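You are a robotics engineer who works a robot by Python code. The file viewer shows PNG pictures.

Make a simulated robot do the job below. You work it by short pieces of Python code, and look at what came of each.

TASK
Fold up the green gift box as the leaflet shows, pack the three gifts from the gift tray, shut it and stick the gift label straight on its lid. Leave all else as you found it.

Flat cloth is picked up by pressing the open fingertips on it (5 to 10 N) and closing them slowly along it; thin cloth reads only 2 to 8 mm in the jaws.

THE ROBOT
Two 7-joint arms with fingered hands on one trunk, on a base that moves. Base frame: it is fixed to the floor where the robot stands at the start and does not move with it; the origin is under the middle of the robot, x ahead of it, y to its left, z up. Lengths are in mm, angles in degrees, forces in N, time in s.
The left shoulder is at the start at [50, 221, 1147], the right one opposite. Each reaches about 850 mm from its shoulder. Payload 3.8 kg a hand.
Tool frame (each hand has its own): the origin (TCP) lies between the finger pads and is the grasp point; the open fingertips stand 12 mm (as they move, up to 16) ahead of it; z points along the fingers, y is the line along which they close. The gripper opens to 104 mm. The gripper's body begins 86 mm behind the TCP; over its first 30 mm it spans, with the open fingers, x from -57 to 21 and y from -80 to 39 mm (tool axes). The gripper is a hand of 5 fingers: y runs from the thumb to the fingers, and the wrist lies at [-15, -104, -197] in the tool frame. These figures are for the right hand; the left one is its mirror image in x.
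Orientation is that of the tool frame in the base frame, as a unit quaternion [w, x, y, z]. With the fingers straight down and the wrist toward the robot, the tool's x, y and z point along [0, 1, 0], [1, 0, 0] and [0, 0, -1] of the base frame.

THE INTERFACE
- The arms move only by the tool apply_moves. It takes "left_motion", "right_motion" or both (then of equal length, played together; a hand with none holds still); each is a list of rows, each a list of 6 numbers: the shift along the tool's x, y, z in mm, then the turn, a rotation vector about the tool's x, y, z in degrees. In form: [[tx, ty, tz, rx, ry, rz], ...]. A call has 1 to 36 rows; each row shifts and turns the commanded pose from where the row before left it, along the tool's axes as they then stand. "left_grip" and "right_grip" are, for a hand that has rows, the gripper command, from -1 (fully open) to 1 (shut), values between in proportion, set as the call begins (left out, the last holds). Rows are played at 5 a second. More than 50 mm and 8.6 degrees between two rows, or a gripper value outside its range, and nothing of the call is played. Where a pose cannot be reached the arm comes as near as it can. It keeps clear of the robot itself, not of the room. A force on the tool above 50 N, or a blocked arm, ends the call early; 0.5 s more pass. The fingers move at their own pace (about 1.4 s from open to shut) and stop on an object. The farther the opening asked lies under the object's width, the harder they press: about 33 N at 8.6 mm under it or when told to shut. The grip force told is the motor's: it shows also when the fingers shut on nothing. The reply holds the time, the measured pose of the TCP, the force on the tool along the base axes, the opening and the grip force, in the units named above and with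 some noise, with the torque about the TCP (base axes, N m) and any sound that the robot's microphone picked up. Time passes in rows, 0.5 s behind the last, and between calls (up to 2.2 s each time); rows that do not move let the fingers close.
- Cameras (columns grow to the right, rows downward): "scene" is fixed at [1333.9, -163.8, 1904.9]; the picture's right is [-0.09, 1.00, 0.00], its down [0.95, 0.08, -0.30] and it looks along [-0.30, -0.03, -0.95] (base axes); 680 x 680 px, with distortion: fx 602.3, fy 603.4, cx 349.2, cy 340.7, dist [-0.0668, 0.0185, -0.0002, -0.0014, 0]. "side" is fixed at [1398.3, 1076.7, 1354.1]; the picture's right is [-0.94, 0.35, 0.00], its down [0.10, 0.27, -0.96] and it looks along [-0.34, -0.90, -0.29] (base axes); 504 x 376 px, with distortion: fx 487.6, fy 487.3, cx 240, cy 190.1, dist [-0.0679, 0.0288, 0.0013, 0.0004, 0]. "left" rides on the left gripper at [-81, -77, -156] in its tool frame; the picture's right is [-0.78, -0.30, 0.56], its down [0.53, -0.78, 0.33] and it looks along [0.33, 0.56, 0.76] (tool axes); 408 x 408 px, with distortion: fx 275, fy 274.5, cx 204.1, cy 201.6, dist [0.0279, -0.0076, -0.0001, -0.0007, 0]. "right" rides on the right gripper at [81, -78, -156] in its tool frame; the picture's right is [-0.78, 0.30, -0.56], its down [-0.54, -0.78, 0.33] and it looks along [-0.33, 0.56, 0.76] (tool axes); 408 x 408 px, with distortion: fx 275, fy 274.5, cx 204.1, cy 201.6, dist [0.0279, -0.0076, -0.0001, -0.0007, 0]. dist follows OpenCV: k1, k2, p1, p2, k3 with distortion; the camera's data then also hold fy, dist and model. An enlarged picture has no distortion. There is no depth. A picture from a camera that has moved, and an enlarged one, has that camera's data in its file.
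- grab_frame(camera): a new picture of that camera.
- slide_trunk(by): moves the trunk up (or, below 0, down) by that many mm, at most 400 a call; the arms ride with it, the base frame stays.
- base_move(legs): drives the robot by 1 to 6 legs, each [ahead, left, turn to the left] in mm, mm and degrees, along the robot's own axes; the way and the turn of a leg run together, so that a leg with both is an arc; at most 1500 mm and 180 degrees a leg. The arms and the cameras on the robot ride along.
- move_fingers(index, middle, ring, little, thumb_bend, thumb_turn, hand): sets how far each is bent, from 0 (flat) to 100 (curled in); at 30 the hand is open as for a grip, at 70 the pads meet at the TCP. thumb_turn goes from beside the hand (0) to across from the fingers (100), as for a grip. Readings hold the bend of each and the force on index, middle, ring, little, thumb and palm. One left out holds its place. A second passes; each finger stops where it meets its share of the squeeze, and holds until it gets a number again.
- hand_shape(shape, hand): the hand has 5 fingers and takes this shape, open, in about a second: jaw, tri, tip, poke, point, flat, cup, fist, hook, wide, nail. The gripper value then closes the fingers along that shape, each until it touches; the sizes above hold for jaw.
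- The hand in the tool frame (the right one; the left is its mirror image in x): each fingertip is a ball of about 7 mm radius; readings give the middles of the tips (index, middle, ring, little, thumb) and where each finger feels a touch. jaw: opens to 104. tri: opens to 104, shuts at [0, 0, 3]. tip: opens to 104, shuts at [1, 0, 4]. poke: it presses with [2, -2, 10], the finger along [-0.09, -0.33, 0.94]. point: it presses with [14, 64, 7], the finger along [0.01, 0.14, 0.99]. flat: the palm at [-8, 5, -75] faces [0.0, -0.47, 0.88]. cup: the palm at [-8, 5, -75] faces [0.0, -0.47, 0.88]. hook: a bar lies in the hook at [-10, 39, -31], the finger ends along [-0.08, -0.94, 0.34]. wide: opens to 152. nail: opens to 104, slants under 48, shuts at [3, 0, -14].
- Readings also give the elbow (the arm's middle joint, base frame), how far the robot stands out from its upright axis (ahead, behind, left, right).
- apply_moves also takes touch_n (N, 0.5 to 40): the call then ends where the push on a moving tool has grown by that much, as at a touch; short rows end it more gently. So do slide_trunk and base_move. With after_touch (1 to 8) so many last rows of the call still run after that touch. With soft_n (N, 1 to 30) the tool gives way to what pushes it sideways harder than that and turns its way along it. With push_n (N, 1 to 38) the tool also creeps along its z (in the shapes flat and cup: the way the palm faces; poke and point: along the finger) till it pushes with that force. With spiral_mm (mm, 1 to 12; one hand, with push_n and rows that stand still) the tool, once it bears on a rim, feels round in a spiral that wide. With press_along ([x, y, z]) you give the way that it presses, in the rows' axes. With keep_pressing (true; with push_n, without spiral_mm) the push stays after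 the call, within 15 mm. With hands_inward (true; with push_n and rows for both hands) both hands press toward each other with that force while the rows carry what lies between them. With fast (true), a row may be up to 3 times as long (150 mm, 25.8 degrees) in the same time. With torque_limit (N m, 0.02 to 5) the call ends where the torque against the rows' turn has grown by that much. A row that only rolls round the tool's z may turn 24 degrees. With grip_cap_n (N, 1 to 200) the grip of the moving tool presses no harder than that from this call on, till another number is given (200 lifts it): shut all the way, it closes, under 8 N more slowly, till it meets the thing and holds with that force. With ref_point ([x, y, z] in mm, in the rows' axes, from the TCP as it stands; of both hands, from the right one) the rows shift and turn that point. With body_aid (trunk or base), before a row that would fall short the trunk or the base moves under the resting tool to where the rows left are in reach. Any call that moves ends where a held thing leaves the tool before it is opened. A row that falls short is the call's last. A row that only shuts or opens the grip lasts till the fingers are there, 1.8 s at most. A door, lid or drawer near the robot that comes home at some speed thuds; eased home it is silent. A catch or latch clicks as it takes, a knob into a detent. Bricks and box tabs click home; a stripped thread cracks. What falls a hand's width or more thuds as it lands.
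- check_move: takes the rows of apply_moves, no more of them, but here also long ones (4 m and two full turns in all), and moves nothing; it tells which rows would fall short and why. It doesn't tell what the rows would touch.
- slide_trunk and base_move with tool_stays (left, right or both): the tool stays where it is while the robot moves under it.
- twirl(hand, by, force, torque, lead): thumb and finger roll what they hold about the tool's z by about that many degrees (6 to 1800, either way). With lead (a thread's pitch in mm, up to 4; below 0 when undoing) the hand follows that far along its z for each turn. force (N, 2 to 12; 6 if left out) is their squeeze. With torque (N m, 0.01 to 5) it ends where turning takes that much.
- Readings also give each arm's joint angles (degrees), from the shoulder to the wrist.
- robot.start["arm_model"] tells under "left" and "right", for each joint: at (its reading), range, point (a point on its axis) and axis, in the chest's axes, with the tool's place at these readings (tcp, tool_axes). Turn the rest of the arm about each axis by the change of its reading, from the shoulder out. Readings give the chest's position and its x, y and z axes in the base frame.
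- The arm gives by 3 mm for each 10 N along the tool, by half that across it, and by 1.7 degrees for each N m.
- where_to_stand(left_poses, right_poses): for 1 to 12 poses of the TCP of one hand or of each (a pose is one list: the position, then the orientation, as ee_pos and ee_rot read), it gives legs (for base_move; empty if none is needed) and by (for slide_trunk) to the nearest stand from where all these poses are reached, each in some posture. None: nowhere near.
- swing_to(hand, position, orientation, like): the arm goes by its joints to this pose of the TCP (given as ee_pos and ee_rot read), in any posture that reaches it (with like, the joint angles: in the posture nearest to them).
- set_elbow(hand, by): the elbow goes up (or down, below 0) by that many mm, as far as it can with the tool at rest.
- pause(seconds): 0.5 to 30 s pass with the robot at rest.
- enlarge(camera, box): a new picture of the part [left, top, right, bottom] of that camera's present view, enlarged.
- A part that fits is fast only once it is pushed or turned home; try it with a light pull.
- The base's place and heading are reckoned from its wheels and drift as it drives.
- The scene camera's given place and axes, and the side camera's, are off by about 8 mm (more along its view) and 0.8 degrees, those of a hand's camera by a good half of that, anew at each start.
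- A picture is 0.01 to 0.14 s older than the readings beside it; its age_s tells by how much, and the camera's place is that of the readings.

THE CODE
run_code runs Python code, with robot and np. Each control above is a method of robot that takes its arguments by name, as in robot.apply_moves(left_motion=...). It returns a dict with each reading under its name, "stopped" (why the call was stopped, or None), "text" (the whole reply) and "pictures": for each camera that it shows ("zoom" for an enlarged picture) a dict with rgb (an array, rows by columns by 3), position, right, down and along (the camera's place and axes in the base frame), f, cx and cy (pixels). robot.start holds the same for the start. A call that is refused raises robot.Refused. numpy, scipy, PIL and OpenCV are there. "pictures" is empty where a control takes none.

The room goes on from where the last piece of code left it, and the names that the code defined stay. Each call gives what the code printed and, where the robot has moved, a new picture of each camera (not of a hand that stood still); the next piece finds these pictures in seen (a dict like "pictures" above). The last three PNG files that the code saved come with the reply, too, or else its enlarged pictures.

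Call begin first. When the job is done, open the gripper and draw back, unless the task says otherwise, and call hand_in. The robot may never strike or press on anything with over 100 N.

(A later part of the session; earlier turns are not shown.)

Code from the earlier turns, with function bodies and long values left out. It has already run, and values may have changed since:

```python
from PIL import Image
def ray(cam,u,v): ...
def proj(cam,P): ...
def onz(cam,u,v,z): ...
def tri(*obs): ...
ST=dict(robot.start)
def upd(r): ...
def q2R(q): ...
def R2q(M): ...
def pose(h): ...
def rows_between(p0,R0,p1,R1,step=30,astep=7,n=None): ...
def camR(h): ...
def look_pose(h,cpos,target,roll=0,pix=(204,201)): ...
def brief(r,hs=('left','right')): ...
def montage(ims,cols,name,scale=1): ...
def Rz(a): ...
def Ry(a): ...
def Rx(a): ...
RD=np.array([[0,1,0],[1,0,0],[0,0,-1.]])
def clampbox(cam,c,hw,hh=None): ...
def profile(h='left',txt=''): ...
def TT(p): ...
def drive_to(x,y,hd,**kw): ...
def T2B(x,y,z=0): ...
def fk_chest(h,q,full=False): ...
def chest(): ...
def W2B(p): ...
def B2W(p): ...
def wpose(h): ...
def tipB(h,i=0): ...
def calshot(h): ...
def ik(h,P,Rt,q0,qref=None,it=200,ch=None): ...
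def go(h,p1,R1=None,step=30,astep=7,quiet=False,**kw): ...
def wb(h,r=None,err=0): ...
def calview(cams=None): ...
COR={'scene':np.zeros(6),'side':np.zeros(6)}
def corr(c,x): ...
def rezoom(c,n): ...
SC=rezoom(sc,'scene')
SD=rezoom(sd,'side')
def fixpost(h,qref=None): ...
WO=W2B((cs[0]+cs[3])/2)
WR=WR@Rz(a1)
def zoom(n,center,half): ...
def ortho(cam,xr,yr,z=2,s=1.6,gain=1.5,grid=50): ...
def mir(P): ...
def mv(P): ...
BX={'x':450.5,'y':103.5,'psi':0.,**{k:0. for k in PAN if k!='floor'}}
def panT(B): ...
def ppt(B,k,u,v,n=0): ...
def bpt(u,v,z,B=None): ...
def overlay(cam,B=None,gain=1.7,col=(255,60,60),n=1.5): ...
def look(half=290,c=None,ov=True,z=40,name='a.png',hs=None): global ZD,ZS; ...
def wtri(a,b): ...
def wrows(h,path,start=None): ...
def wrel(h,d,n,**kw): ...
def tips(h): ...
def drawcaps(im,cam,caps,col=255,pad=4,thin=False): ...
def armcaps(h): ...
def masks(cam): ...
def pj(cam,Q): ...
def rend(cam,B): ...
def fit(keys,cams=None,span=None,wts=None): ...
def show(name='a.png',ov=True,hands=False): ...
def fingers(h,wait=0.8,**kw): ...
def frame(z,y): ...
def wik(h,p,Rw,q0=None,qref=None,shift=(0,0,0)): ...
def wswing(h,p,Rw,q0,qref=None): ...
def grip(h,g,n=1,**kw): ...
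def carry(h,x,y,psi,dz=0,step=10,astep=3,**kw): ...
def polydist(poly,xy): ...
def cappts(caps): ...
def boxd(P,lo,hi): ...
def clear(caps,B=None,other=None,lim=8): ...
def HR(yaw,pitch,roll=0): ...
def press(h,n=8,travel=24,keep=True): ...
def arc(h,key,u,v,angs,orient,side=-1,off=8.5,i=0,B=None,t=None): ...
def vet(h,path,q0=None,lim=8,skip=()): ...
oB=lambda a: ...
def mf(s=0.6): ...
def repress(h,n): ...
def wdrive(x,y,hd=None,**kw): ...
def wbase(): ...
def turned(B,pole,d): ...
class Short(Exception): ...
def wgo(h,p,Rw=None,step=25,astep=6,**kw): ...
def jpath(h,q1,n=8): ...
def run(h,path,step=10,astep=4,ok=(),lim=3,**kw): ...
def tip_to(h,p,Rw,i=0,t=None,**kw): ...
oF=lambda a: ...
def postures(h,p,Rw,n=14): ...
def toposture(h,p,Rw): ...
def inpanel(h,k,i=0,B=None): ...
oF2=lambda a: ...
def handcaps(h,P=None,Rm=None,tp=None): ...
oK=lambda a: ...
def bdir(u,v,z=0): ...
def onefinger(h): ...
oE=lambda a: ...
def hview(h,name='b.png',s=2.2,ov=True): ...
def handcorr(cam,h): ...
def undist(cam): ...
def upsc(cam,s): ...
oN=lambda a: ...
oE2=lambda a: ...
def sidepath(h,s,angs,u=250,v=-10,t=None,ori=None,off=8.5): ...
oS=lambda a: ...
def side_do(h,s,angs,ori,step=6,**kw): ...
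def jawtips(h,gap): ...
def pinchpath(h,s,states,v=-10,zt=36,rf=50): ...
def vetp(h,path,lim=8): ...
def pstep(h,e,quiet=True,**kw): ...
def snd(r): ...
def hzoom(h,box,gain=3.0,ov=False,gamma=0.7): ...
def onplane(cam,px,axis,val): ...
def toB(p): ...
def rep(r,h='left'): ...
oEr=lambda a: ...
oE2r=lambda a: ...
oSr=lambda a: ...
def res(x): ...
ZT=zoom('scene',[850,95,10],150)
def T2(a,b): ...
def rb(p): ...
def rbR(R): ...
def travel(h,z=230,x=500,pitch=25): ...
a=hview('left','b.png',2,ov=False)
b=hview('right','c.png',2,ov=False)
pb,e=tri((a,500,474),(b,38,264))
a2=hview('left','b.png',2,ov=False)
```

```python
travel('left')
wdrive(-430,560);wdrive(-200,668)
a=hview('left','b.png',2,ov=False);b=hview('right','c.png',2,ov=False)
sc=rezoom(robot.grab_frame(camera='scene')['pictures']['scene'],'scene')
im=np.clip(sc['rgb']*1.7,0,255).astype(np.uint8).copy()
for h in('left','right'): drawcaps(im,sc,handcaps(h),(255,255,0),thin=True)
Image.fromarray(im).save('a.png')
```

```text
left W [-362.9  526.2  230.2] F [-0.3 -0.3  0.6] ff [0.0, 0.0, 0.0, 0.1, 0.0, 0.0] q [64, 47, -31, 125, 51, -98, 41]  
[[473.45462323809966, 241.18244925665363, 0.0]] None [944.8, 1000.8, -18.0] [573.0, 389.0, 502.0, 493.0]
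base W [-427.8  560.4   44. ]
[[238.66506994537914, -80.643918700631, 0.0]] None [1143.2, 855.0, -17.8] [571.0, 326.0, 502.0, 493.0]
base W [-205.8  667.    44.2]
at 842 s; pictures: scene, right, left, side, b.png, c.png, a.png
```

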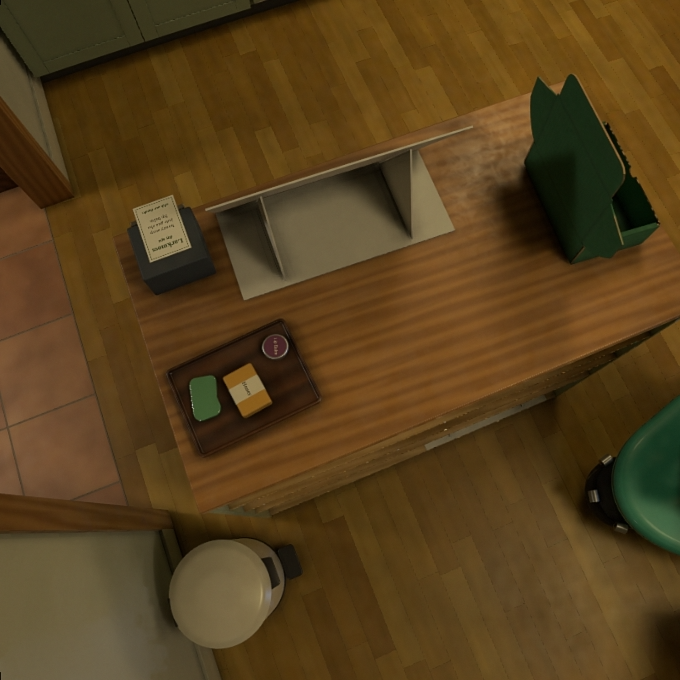

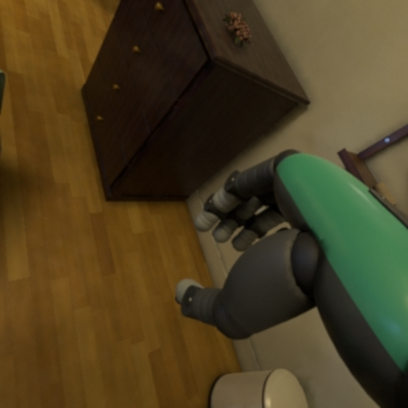

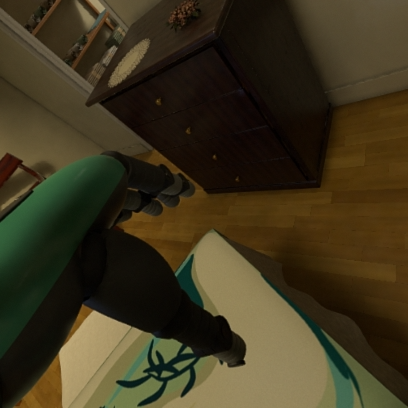

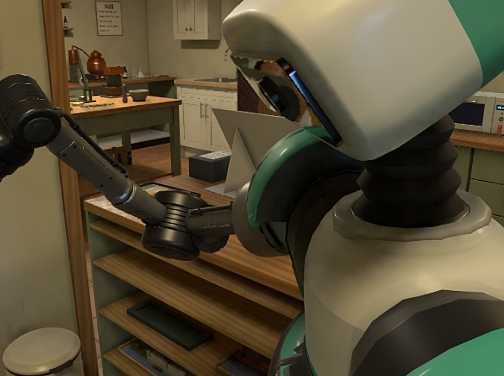

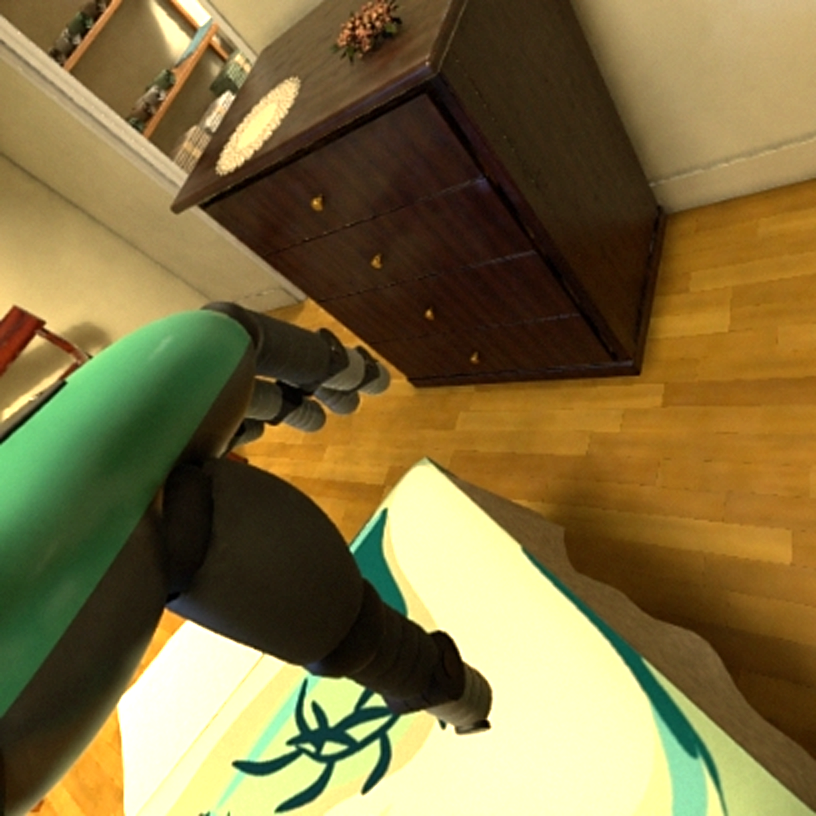

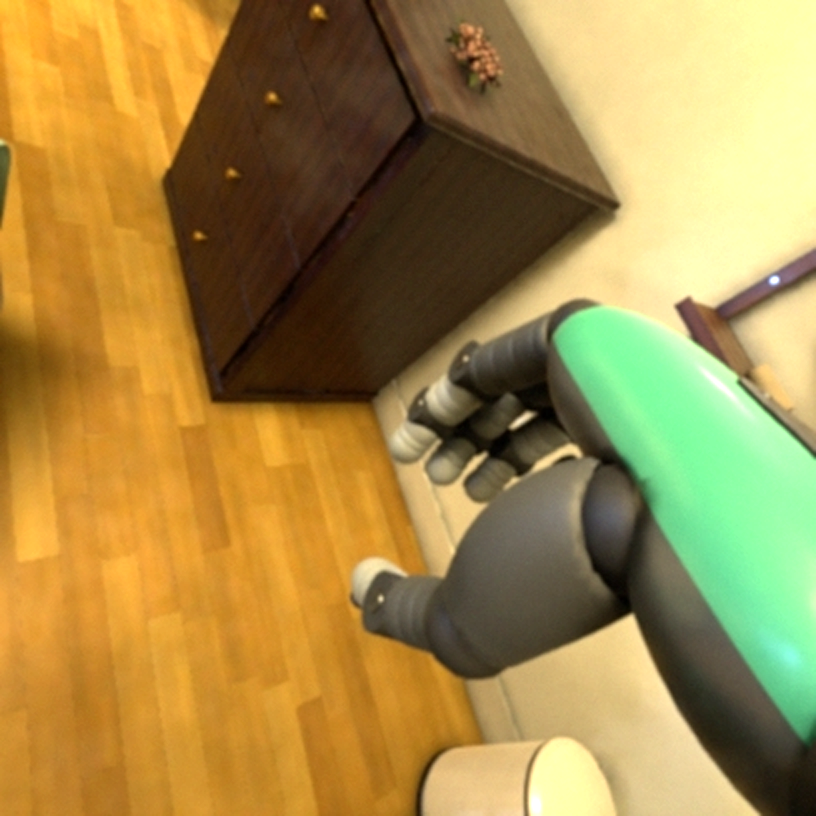

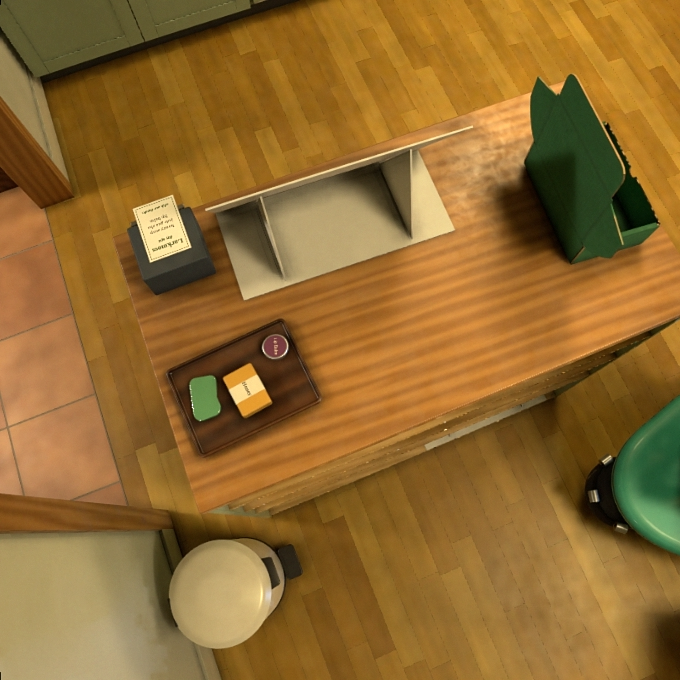

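```python
wdrive(300,668);wdrive(450,800,-20)
a=hview('left','b.png',2,ov=False);b=hview('right','c.png',2,ov=False)
wdrive(450,800,-90)
```

```text
[[363.6282542173447, -351.6172036781684, 0.0]] None [1382.8, 408.3, -17.6] [572.0, 392.0, 502.0, 493.0]
base W [301.1 668.4  44.4]
[[198.48000830541815, -10.030031577161514, 0.0], [0.0, 0.0, -64.35664239161892]] None [1565.0, 339.6, -81.8] [572.0, 387.0, 501.0, 494.0]
base W [447.4 796.9 -19.8]
[[1.4302791403617887, 3.7912740295335348, 0.0], [0.0, 0.0, -70.15664239161892]] None [1573.4, 339.7, -152.7] [572.0, 379.0, 501.0, 494.0]
base W [451.2 804.4 -90.7]
at 854 s; pictures: scene, right, left, side, b.png, c.png
```

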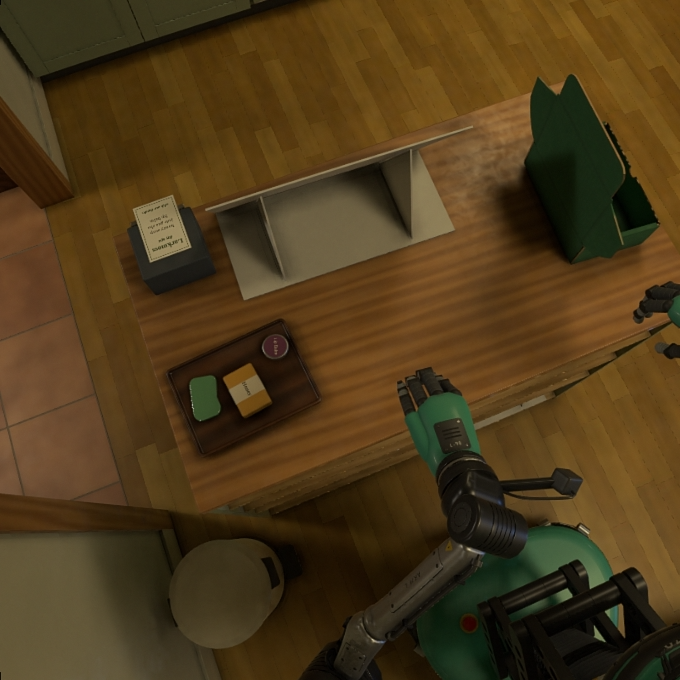

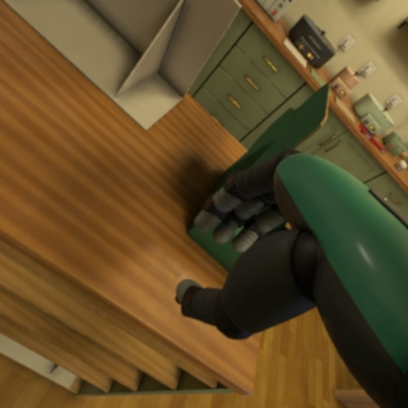

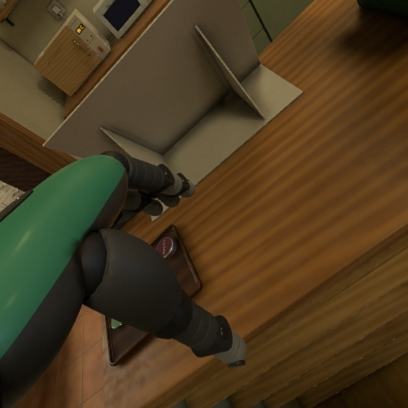

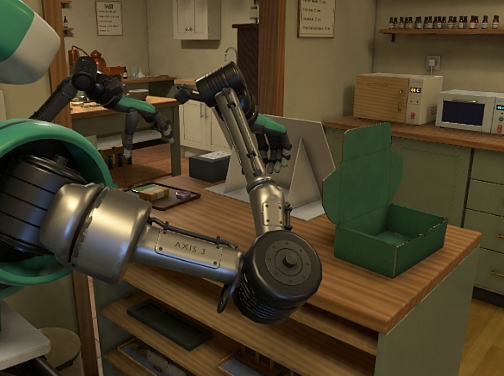

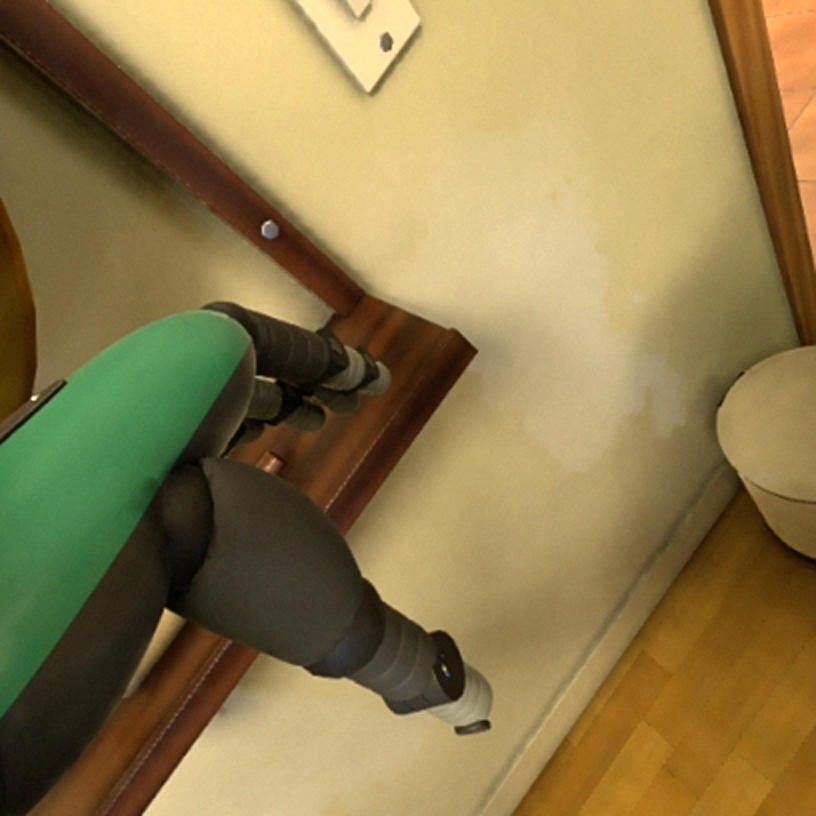

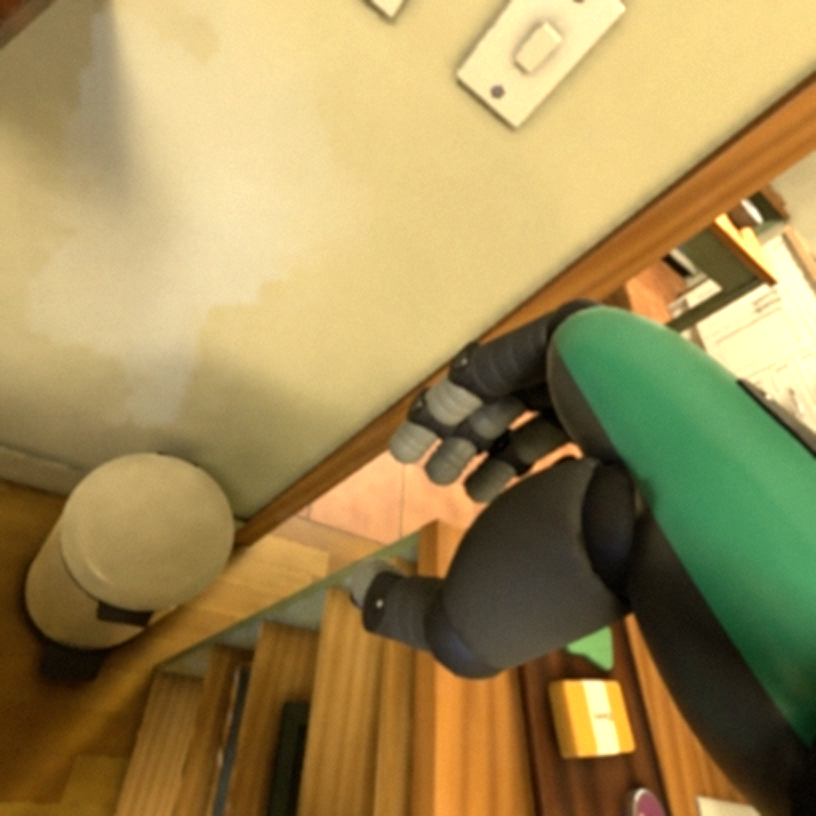

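```python
WO0,WR0=WO.copy(),WR.copy();SC0,SD0=dict(SC),dict(SD)
def fixcam(c):
    c=dict(c);M=WR@WR0.T;c['position']=WO+M@(np.array(c['position'])-WO0)
    for k in('right','down','along'): c[k]=M@np.array(c[k])
    return c
def rezoom(c,n): return fixcam(corr(c,COR[n]))
def drift(seen_pts,true_pts,rot=True):
    "things truly at true_pts (W) are seen by the hand cameras at seen_pts (present W)"
    global WO,WR,SC,SD
    A=np.array(true_pts,float)[:,:2];B=np.array(seen_pts,float)[:,:2];a,b=A.mean(0),B.mean(0)
    Hh=(A-a).T@(B-b);th=np.degrees(np.arctan2(Hh[0,1]-Hh[1,0],Hh[0,0]+Hh[1,1])) if rot is True else float(rot)
    Rm=Rz(th);t=np.r_[b,0]-Rm@np.r_[a,0]
    print('shift',b-a,'turn %.2f'%th,'left over',np.round((A@Rm[:2,:2].T+t[:2])-B,1).tolist())
    WO=WO+WR@t;WR=WR@Rm;SC,SD=fixcam(SC0),fixcam(SD0)
wgo('right',rb([430,-200,320]),rbR(HR(15,20)),ok='*')
wdrive(590,700,-88)
upd(robot.set_elbow(hand='left',by=-60))
wgo('left',[835,150,130],HR(-88,35))
print(B2W(ST['left_elbow']))
HL=hview('left','b.png',2,ov=False)
sc=zoom('scene',[850,95,60],200);im=np.clip(sc['rgb']*1.7,0,255).astype(np.uint8).copy();drawcaps(im,sc,handcaps('left'),(255,255,0),thin=True)
Image.fromarray(np.hstack([im,ortho(HL,(720,980),(-60,200),z=22,s=680/260,gain=2,grid=20)[:680]])).save('a.png')
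```

```text
right W [246.4 376.5 319.4] F [0.1 0.  0. ] ff [0.0, 0.1, 0.0, 0.0, 0.1, 0.0] q [69, 57, -18, 132, 71, -100, 38]  
[[102.57097187669028, 140.11390365626926, 0.0], [0.0, 0.0, 2.743357608381075]] None [1543.4, 165.1, -149.8] [573.0, 364.0, 502.0, 541.0]
base W [591.2 695.8 -87.8]
left W [835.  150.9 130.9] F [ 0.8 -0.2  0.7] ff [0.0, 0.0, 0.0, 0.0, 0.0, 0.0] q [50, 35, -22, 108, 35, -98, 28]  
[980.1 480.8 130.7]
at 860 s; pictures: scene, right, left, side, b.png, a.png
```

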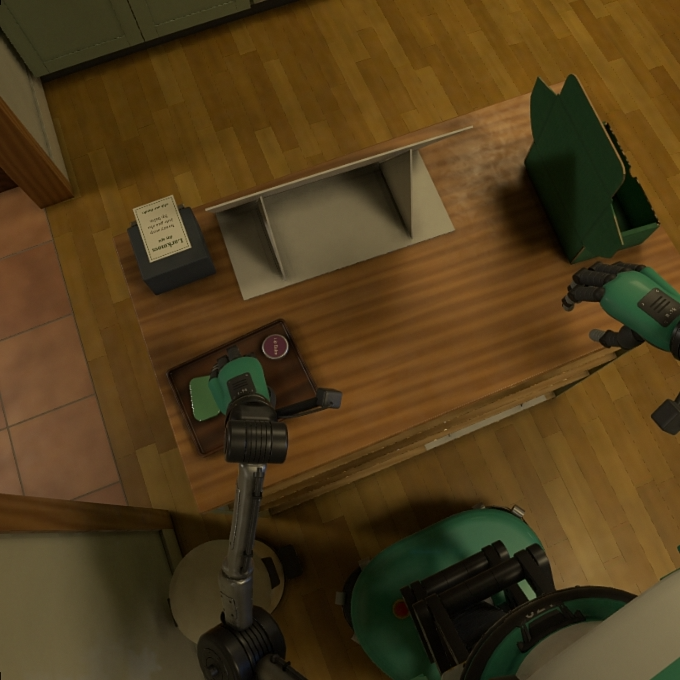

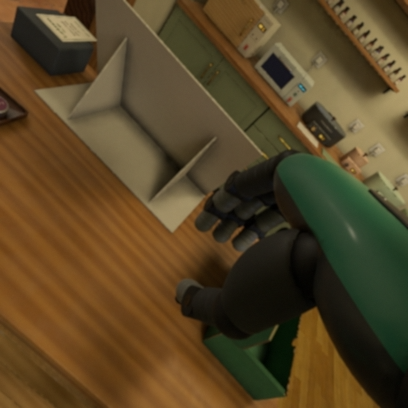

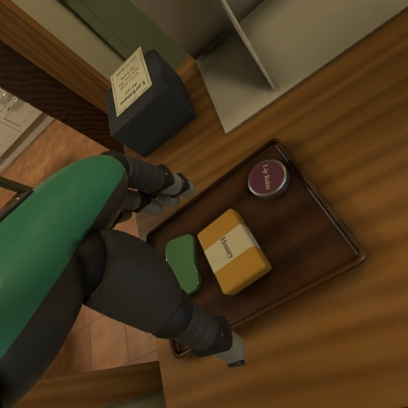

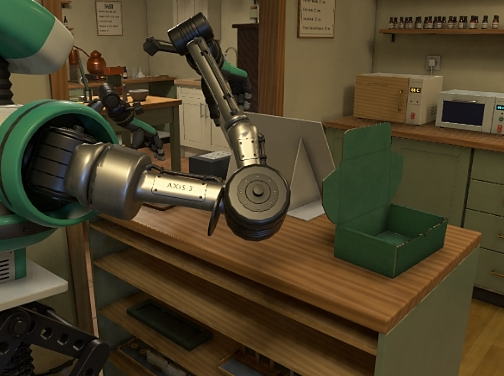

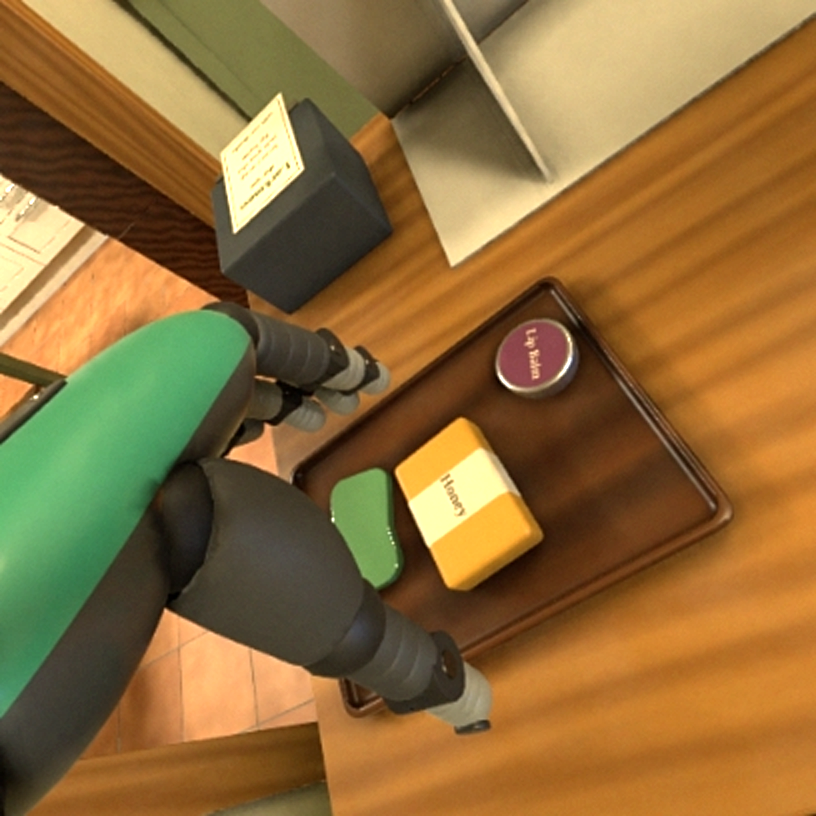

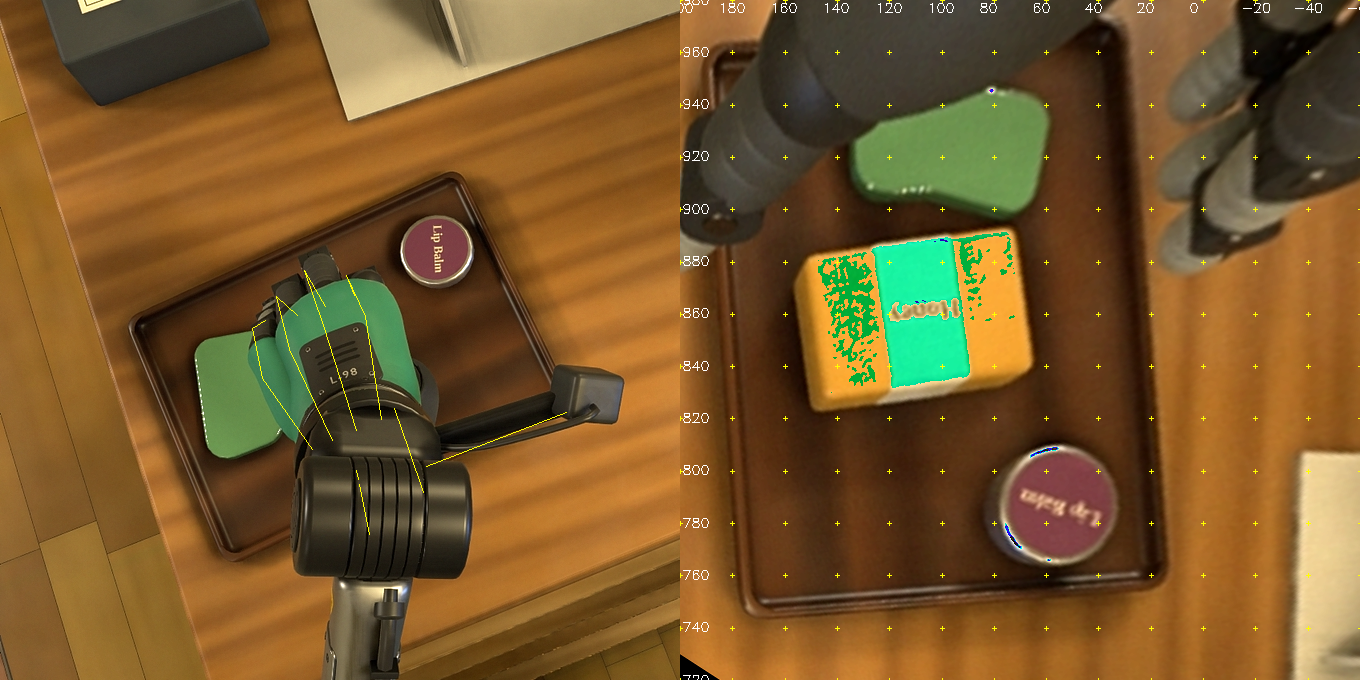

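```python
def Wz(cam,u,v,z): return B2W(onz(cam,u,v,880+z))
STC1=Wz(sc,348,121,3);TIN=Wz(sc,437,249,20);print(STC1,TIN)
z2=zoom('scene',[390,-40,0],60);Image.fromarray(np.clip(z2['rgb']*1.5,0,255).astype(np.uint8)).save('c.png')
print(Wz(HL,451,267,3),Wz(HL,533,354,20),Wz(HL,452,494,27),Wz(ZT,341,354,27))
drift([Wz(HL,451,267,3),Wz(HL,533,354,20),Wz(HL,452,494,27)],[STC1,TIN,Wz(ZT,341,354,27)],rot=0)
grip('left',1-96/52,grip_cap_n=20)
SOAP=np.array([851.5,105,0]);ys=np.degrees(np.arctan2(-0.99,0.125));Rs=HR(ys,35)
wgo('left',SOAP+Rs@[-5,0,0]+[0,0,62],Rs)
print(tips('left'))
HL=hview('left','b.png',2.2,ov=False)
Image.fromarray(ortho(HL,(780,960),(20,200),z=27,s=4,gain=2.0,grid=20)).save('a.png')
```

```text
[804.  -59.5   3. ] [780.2  49.9  20. ]
[811.7 -56.8   3. ] [786.8  54.   20. ] [859.5 108.2  27. ] [852.1 105.1  27. ]
shift [7.2 3.3] turn 0.00 left over [[-0.5, 0.6], [0.7, -0.8], [-0.2, 0.2]]
left W [827.8 147.8 131. ] F [0.9 1.2 0.5] ff [0.1, 0.1, 0.1, 0.0, 0.0, 0.0] q [50, 35, -22, 108, 35, -98, 28]  
   open 97.1 force 0.0
left W [847.5 103.7  60.8] F [0.2 0.6 0.7] ff [0.0, 0.0, 0.0, 0.0, 0.0, 0.0] q [47, 33, -25, 97, 28, -87, 29]  
[[847.2  51.5  56.4]
 [865.5  50.8  56.8]
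 [881.2  52.8  61.6]
 [896.4  55.5  79.5]
 [840.6 159.5  58.5]]
at 863 s; pictures: scene, left, side, c.png, b.png, a.png
```

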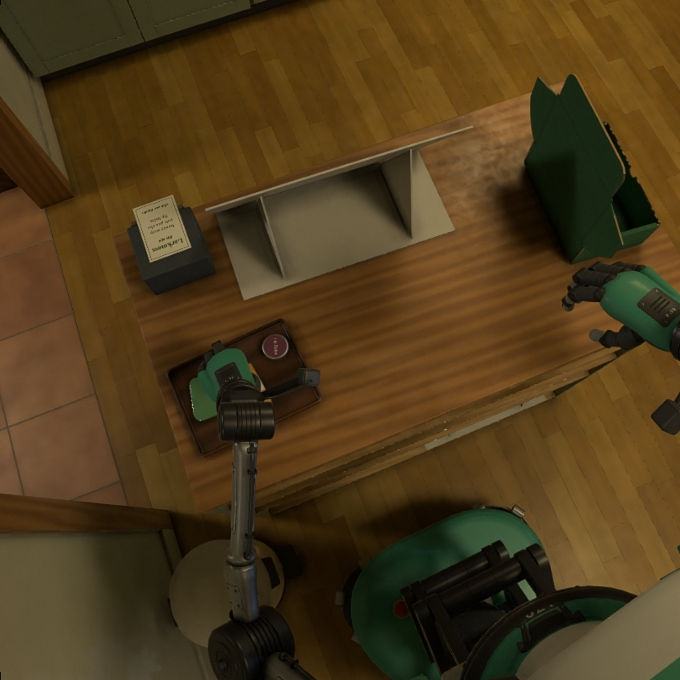

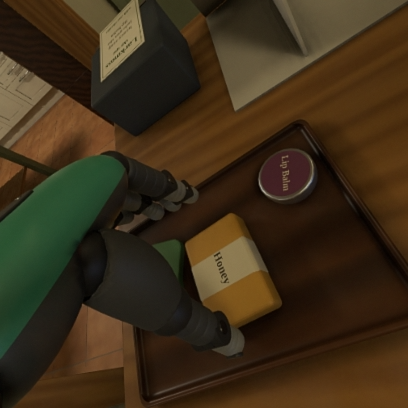

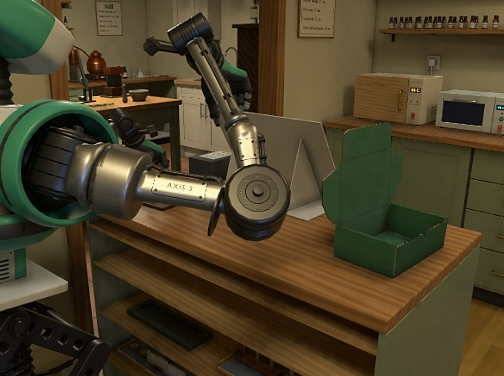

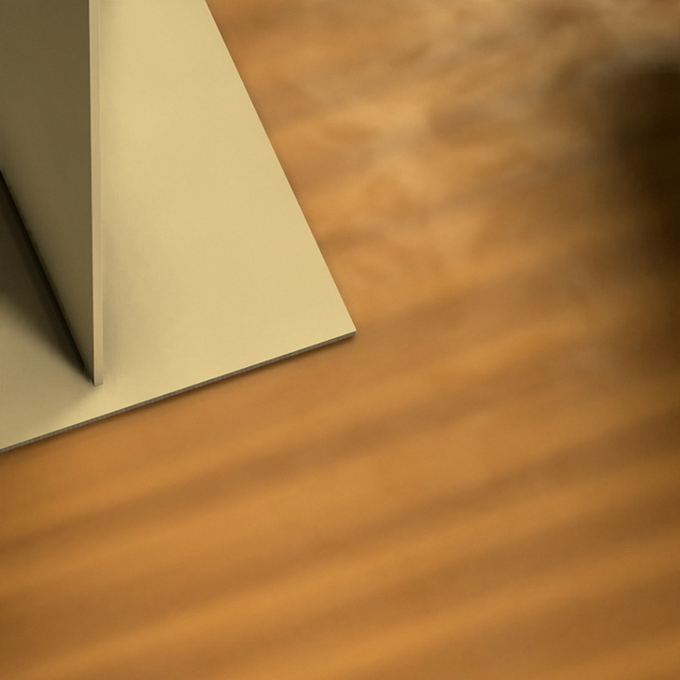

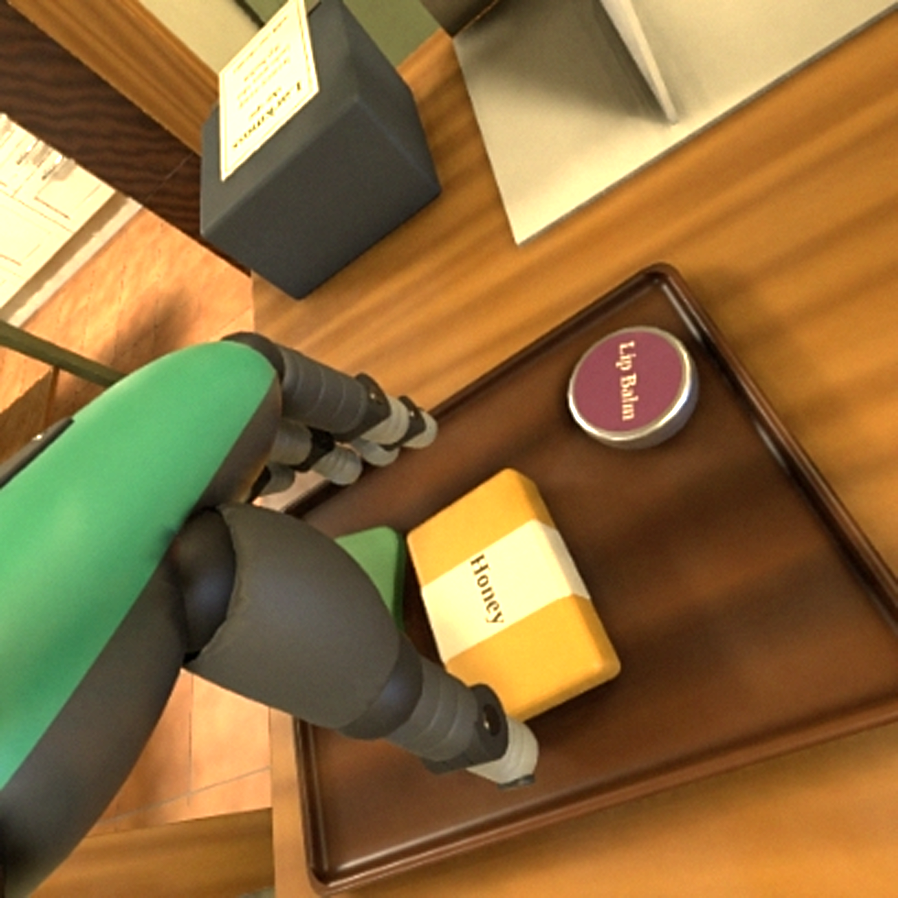

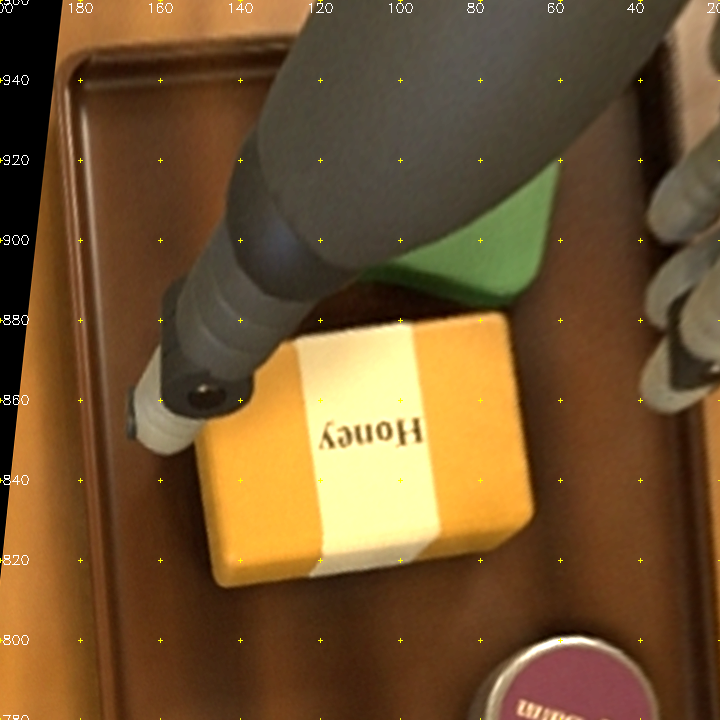

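```python
STC2=Wz(z2,355,331,3);print(STC2)
r=wrel('left',[2,1.5,-25],3)
r=wrel('left',[0,0,-17],6,touch_n=3)
grip('left',1-82/52,1,grip_cap_n=16);r=grip('left',1-70/52,3,grip_cap_n=16)
P_GRIP=wpose('left');print(tips('left'))
r=wrel('left',[0,0,30],4);r=wrel('left',[0,30,110],6);mf()
HL=hview('left','b.png',2,ov=False)
```

```text
[377.7 -45.3   3. ]
left W [848.9 105.5  37.8] F [ 0.6  0.1 -0.1] ff [0.1, 0.0, 0.0, 0.0, 0.0, 0.0] q [44, 33, -26, 97, 27, -84, 30]  
left W [847.9 105.   21.3] F [ 0.6 -0.2  0.1] ff [0.1, 0.0, 0.0, 0.1, 0.1, 0.0] q [42, 33, -26, 96, 26, -82, 30]  
left W [847.9 104.9  21.3] F [0.8 0.8 1. ] ff [7.1, 3.7, 1.2, 0.0, 12.0, 0.0] q [42, 33, -26, 96, 26, -82, 30]  
   open 86.1 force 15.7
left W [847.9 105.   21.3] F [ 0.8 -0.1  0.8] ff [6.0, 3.6, 2.2, 0.0, 11.8, 0.0] q [43, 33, -26, 96, 26, -82, 30]  
   open 85.9 force 16.5
[[847.7  57.9  15.5]
 [864.3  60.3  16.8]
 [880.7  61.6  20.8]
 [894.9  63.8  35.5]
 [841.6 147.4  17.3]]
left W [848.3 105.6  51.2] F [ 0.4  0.3 -0.8] ff [6.3, 4.1, 2.0, 0.1, 12.3, 0.0] q [46, 33, -25, 97, 28, -86, 29]  
left W [849.9 135.9 158.9] F [ 0.2 -0.3 -1.2] ff [5.2, 5.2, 1.7, 0.1, 12.0, 0.0] q [55, 34, -22, 104, 34, -102, 30]  
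   mean F: L [0.19, -0.15, -1.18] [4.7, 4.9, 2.1, 0.0, 11.6, 0.0]  R [-0.05, 0.2, 0.0] [0.0, 0.1, 0.0, 0.0, 0.0, 0.1]
at 871 s; pictures: scene, left, side, b.png
```

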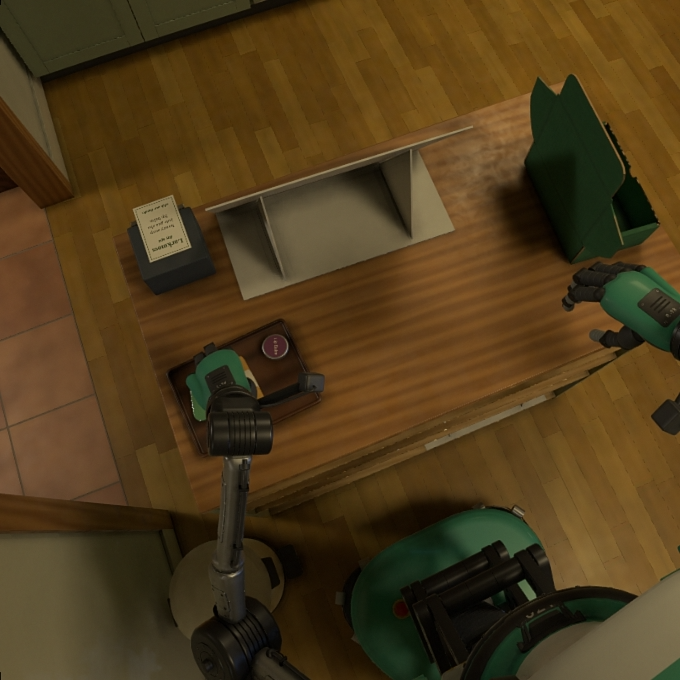

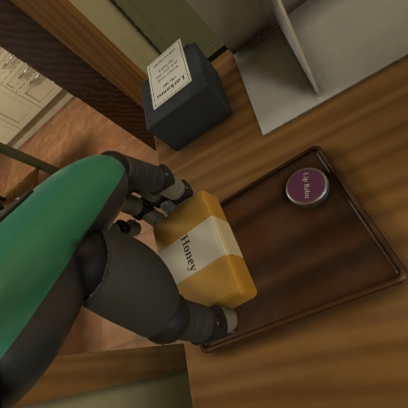

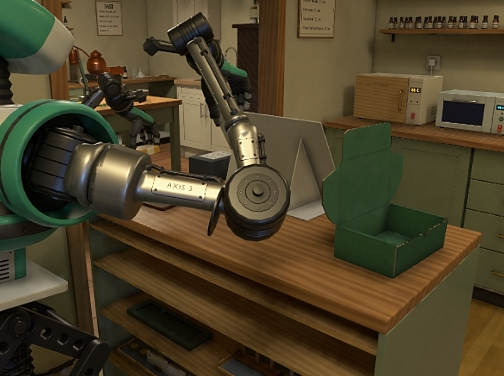

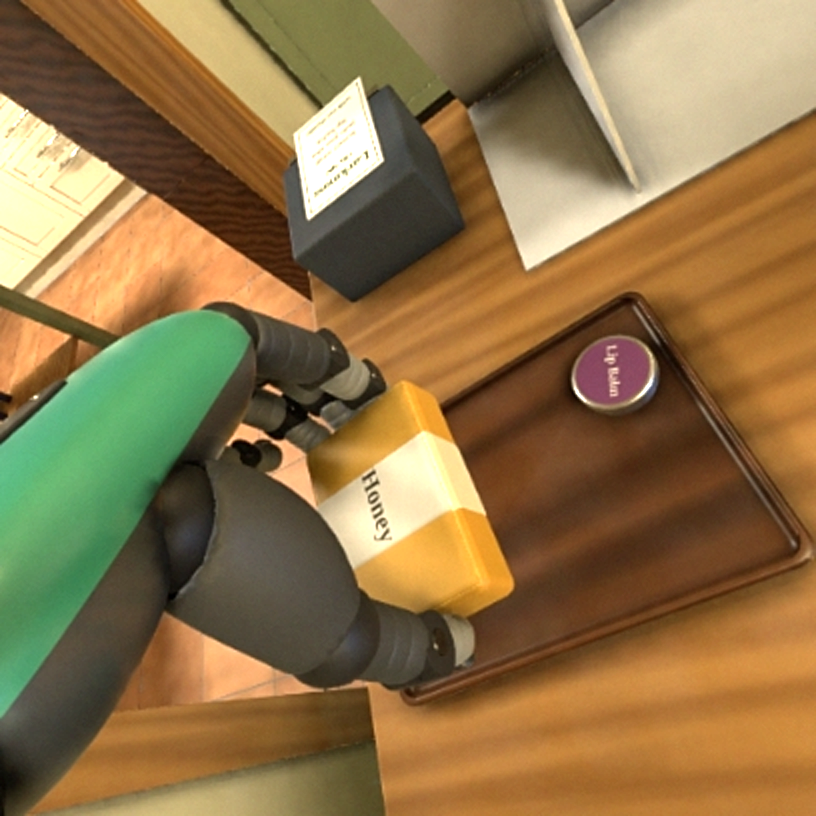

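```python
wgo('left',rb([470,190,180]),rbR(HR(-5,35)))
wdrive(420,730,-55);wdrive(210,705)
RG=Rz(BX['psi']+90)@RD;pg=bpt(-55,-77.5,52)
grip('right',1-44/52,grip_cap_n=18)
B2=dict(BX,x=290,y=95,psi=-160)
def tob(B,u,v,z): return np.array([B['x'],B['y'],0])+Rz(B['psi'])@np.array([u,v,z],float)
vet('right',[(pg+[-30,60,130],RG,BX),(pg+[0,0,60],RG,BX),(pg,RG,BX),(tob(B2,-55,-77.5,52),Rz(-70)@RD,B2)])
run('right',[(pg+[-30,60,140],RG)],step=20,astep=6)
HR_=hview('right','b.png',2)
```

```text
left W [790.  229.6 182.1] F [ 0.2  0.1 -1.7] ff [5.3, 4.8, 1.8, 0.0, 11.9, 0.0] q [55, 44, -26, 125, 50, -106, 40]  
[[-43.58381649120737, -162.4615159508668, 0.0], [0.0, 0.0, 32.8433576083811]] None [1505.5, 332.3, -116.1] [548.0, 380.0, 493.0, 541.0]
base W [418.6 737.7 -54.1]
[[-95.67139082887704, -188.23107446283913, 0.0]] None [1380.5, 502.3, -116.1] [547.0, 374.0, 492.0, 543.0]
base W [209.8 707.3 -54.1]
right W [299.1 238.8 318.9] F [0.  0.  0.2] ff [0.0, 0.1, 0.2, 0.1, 0.0, 0.0] q [69, 57, -18, 132, 71, -100, 39]  
   open 43.5 force 0.0
0 [ 24.6 116.5 182. ] [12, 60, 40, 96, 92, -112, -46]  {}
1 [ 54.6  56.5 112. ] [22, 58, 23, 84, 84, -102, -55]  {}
2 [54.6 56.5 52. ] [15, 55, 24, 84, 83, -97, -60]  {}
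3 [315.2 186.6  52. ] [38, 50, -34, 126, 30, -96, 60]  {}
right W [ 26.2 117.8 191.6] F [ 0.5  0.3 -0.5] ff [0.0, 0.1, 0.0, 0.1, 0.0, 0.1] q [1, 68, 45, 96, 100, -105, -46]
at 883 s; pictures: scene, right, left, side, b.png
```

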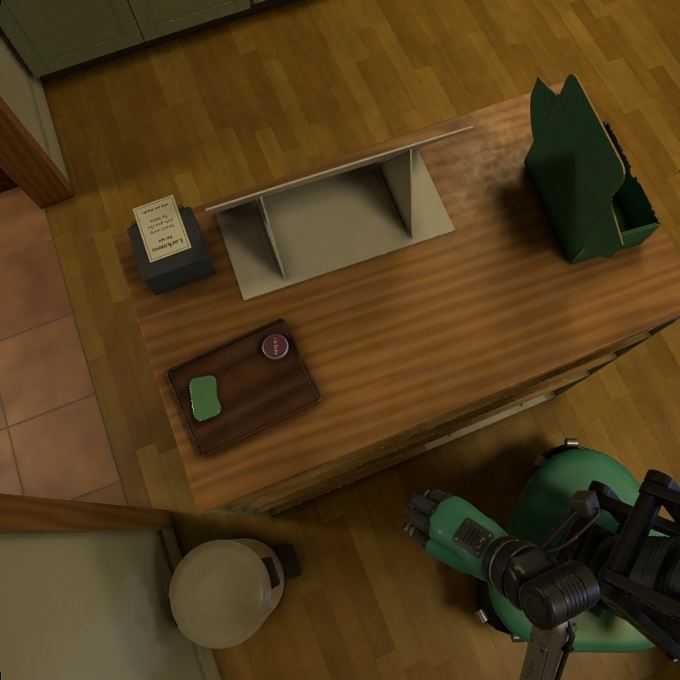

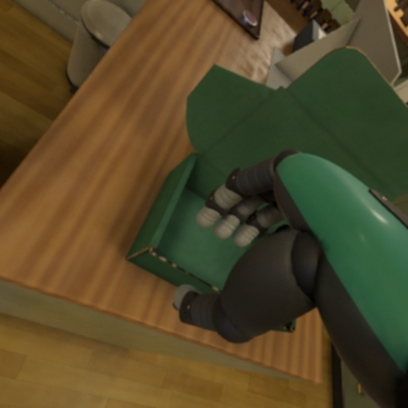

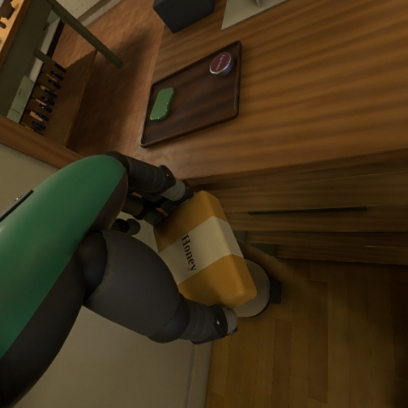

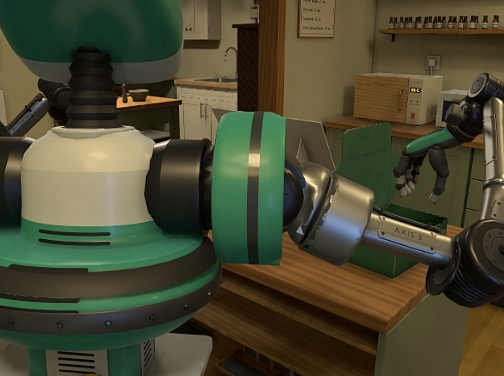

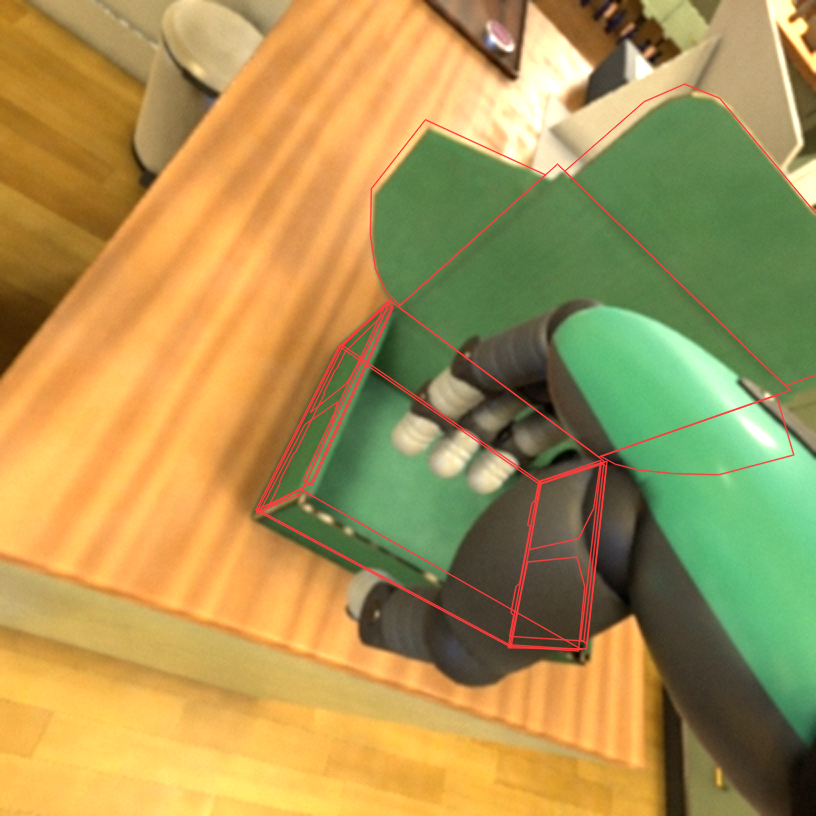

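```python
BX['x']-=4
pg=bpt(-55,-77.5,52)
run('right',[(pg+[0,0,55],RG)],step=15)
run('right',[(pg,RG)],step=8,touch_n=4)
grip('right',0.7,grip_cap_n=18);grip('right',1,2)
carry('right',200,50,-125,ok='*');carry('right',285,90,-156,ok='*')
grip('right',1-44/52,2)
wrel('right',[0,0,80],5)
p,Rm=wpose('right');wgo('right',[130,260,220],HR(-65,30))
HR_=hview('right','b.png',2)
ZS=zoom('scene',bpt(0,0,90),260);fit(['x','y','psi'],cams=[ZS]);Image.fromarray(overlay(ZS)).save('a.png')
```

```text
right W [ 47.6  54.9 105.9] F [-0.   1.  -0.7] ff [0.0, 0.0, 0.0, 0.0, 0.0, 0.0] q [6, 74, 21, 84, 103, -88, -57]  
right W [52.4 58.1 51.9] F [-0.3 -0.4 -0.7] ff [0.0, 0.1, 0.0, 0.1, 0.0, 0.0] q [2, 68, 21, 85, 99, -84, -60]  
right W [52.3 57.8 52.1] F [-0.5 -0.7 -0.2] ff [0.0, 0.1, 0.0, 0.1, 0.0, 0.0] q [2, 68, 21, 85, 99, -84, -60]  
   open 14.7 force 0.1
right W [52.2 57.7 52. ] F [ 0.1 -0.7 -0.1] ff [10.7, 3.1, 2.6, 0.0, 16.2, 0.0] q [2, 68, 21, 85, 99, -84, -60]  
   open 0.0 force 18.5
right W [171.  140.4  52.5] F [0.6 0.3 3.1] ff [13.2, 2.8, 1.0, 0.0, 16.5, 0.0] q [-11, 61, 24, 122, 69, -70, -1]  
right W [305.  180.1  51.7] F [-0.9  0.2 -0.8] ff [12.4, 2.8, 1.2, 0.1, 16.7, 0.0] q [32, 49, -26, 127, 30, -94, 52]  
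right W [304.7 180.   51.8] F [-0.  -0.2  0.1] ff [0.0, 0.0, 0.1, 0.1, 0.1, 0.1] q [32, 49, -26, 127, 30, -94, 52]  
   open 44.6 force 0.0
right W [306.7 180.5 131. ] F [0.4 0.5 0.5] ff [0.0, 0.0, 0.1, 0.0, 0.1, 0.0] q [43, 46, -23, 127, 37, -106, 49]  
Traceback (most recent call last):
  File "code135", line 9, in <module>
    p,Rm=wpose('right');wgo('right',[130,260,220],HR(-65,30))
                        ~~~^^^^^^^^^^^^^^^^^^^^^^^^^^^^^^^^^^
  File "code46", line 17, in wgo
    def wgo(h,p,Rw=None,step=25,astep=6,**kw): return run(h,[(p,Rw)],step=step,astep=astep,**kw)
                                                      ~~~^^^^^^^^^^^^^^^^^^^^^^^^^^^^^^^^^^^^^^^
  File "code48", line 17, in run
    return _run0(h,path,step=step,astep=astep,**kw)
  File "code46", line 10, in run
    if not tx.startswith('every'): raise Short(tx.split('\n')[0]+' of %d'%len(rows))
                                   ^^^^^^^^^^^^^^^^^^^^^^^^^^^^^^^^^^^^^^^^^^^^^^^^^
Short: right hand would fall short: row 5, 6, 7, 8, 9 (row 5: joint 4 at its end (1 is at the shoulder); short by 7.0 mm and 0.0 degrees; the last pose is in reach with the trunk moved by -100.0 mm; with body_aid the robot looks for a place from which the rows are in reach) of 9
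at 901 s; pictures: scene, right, side
```

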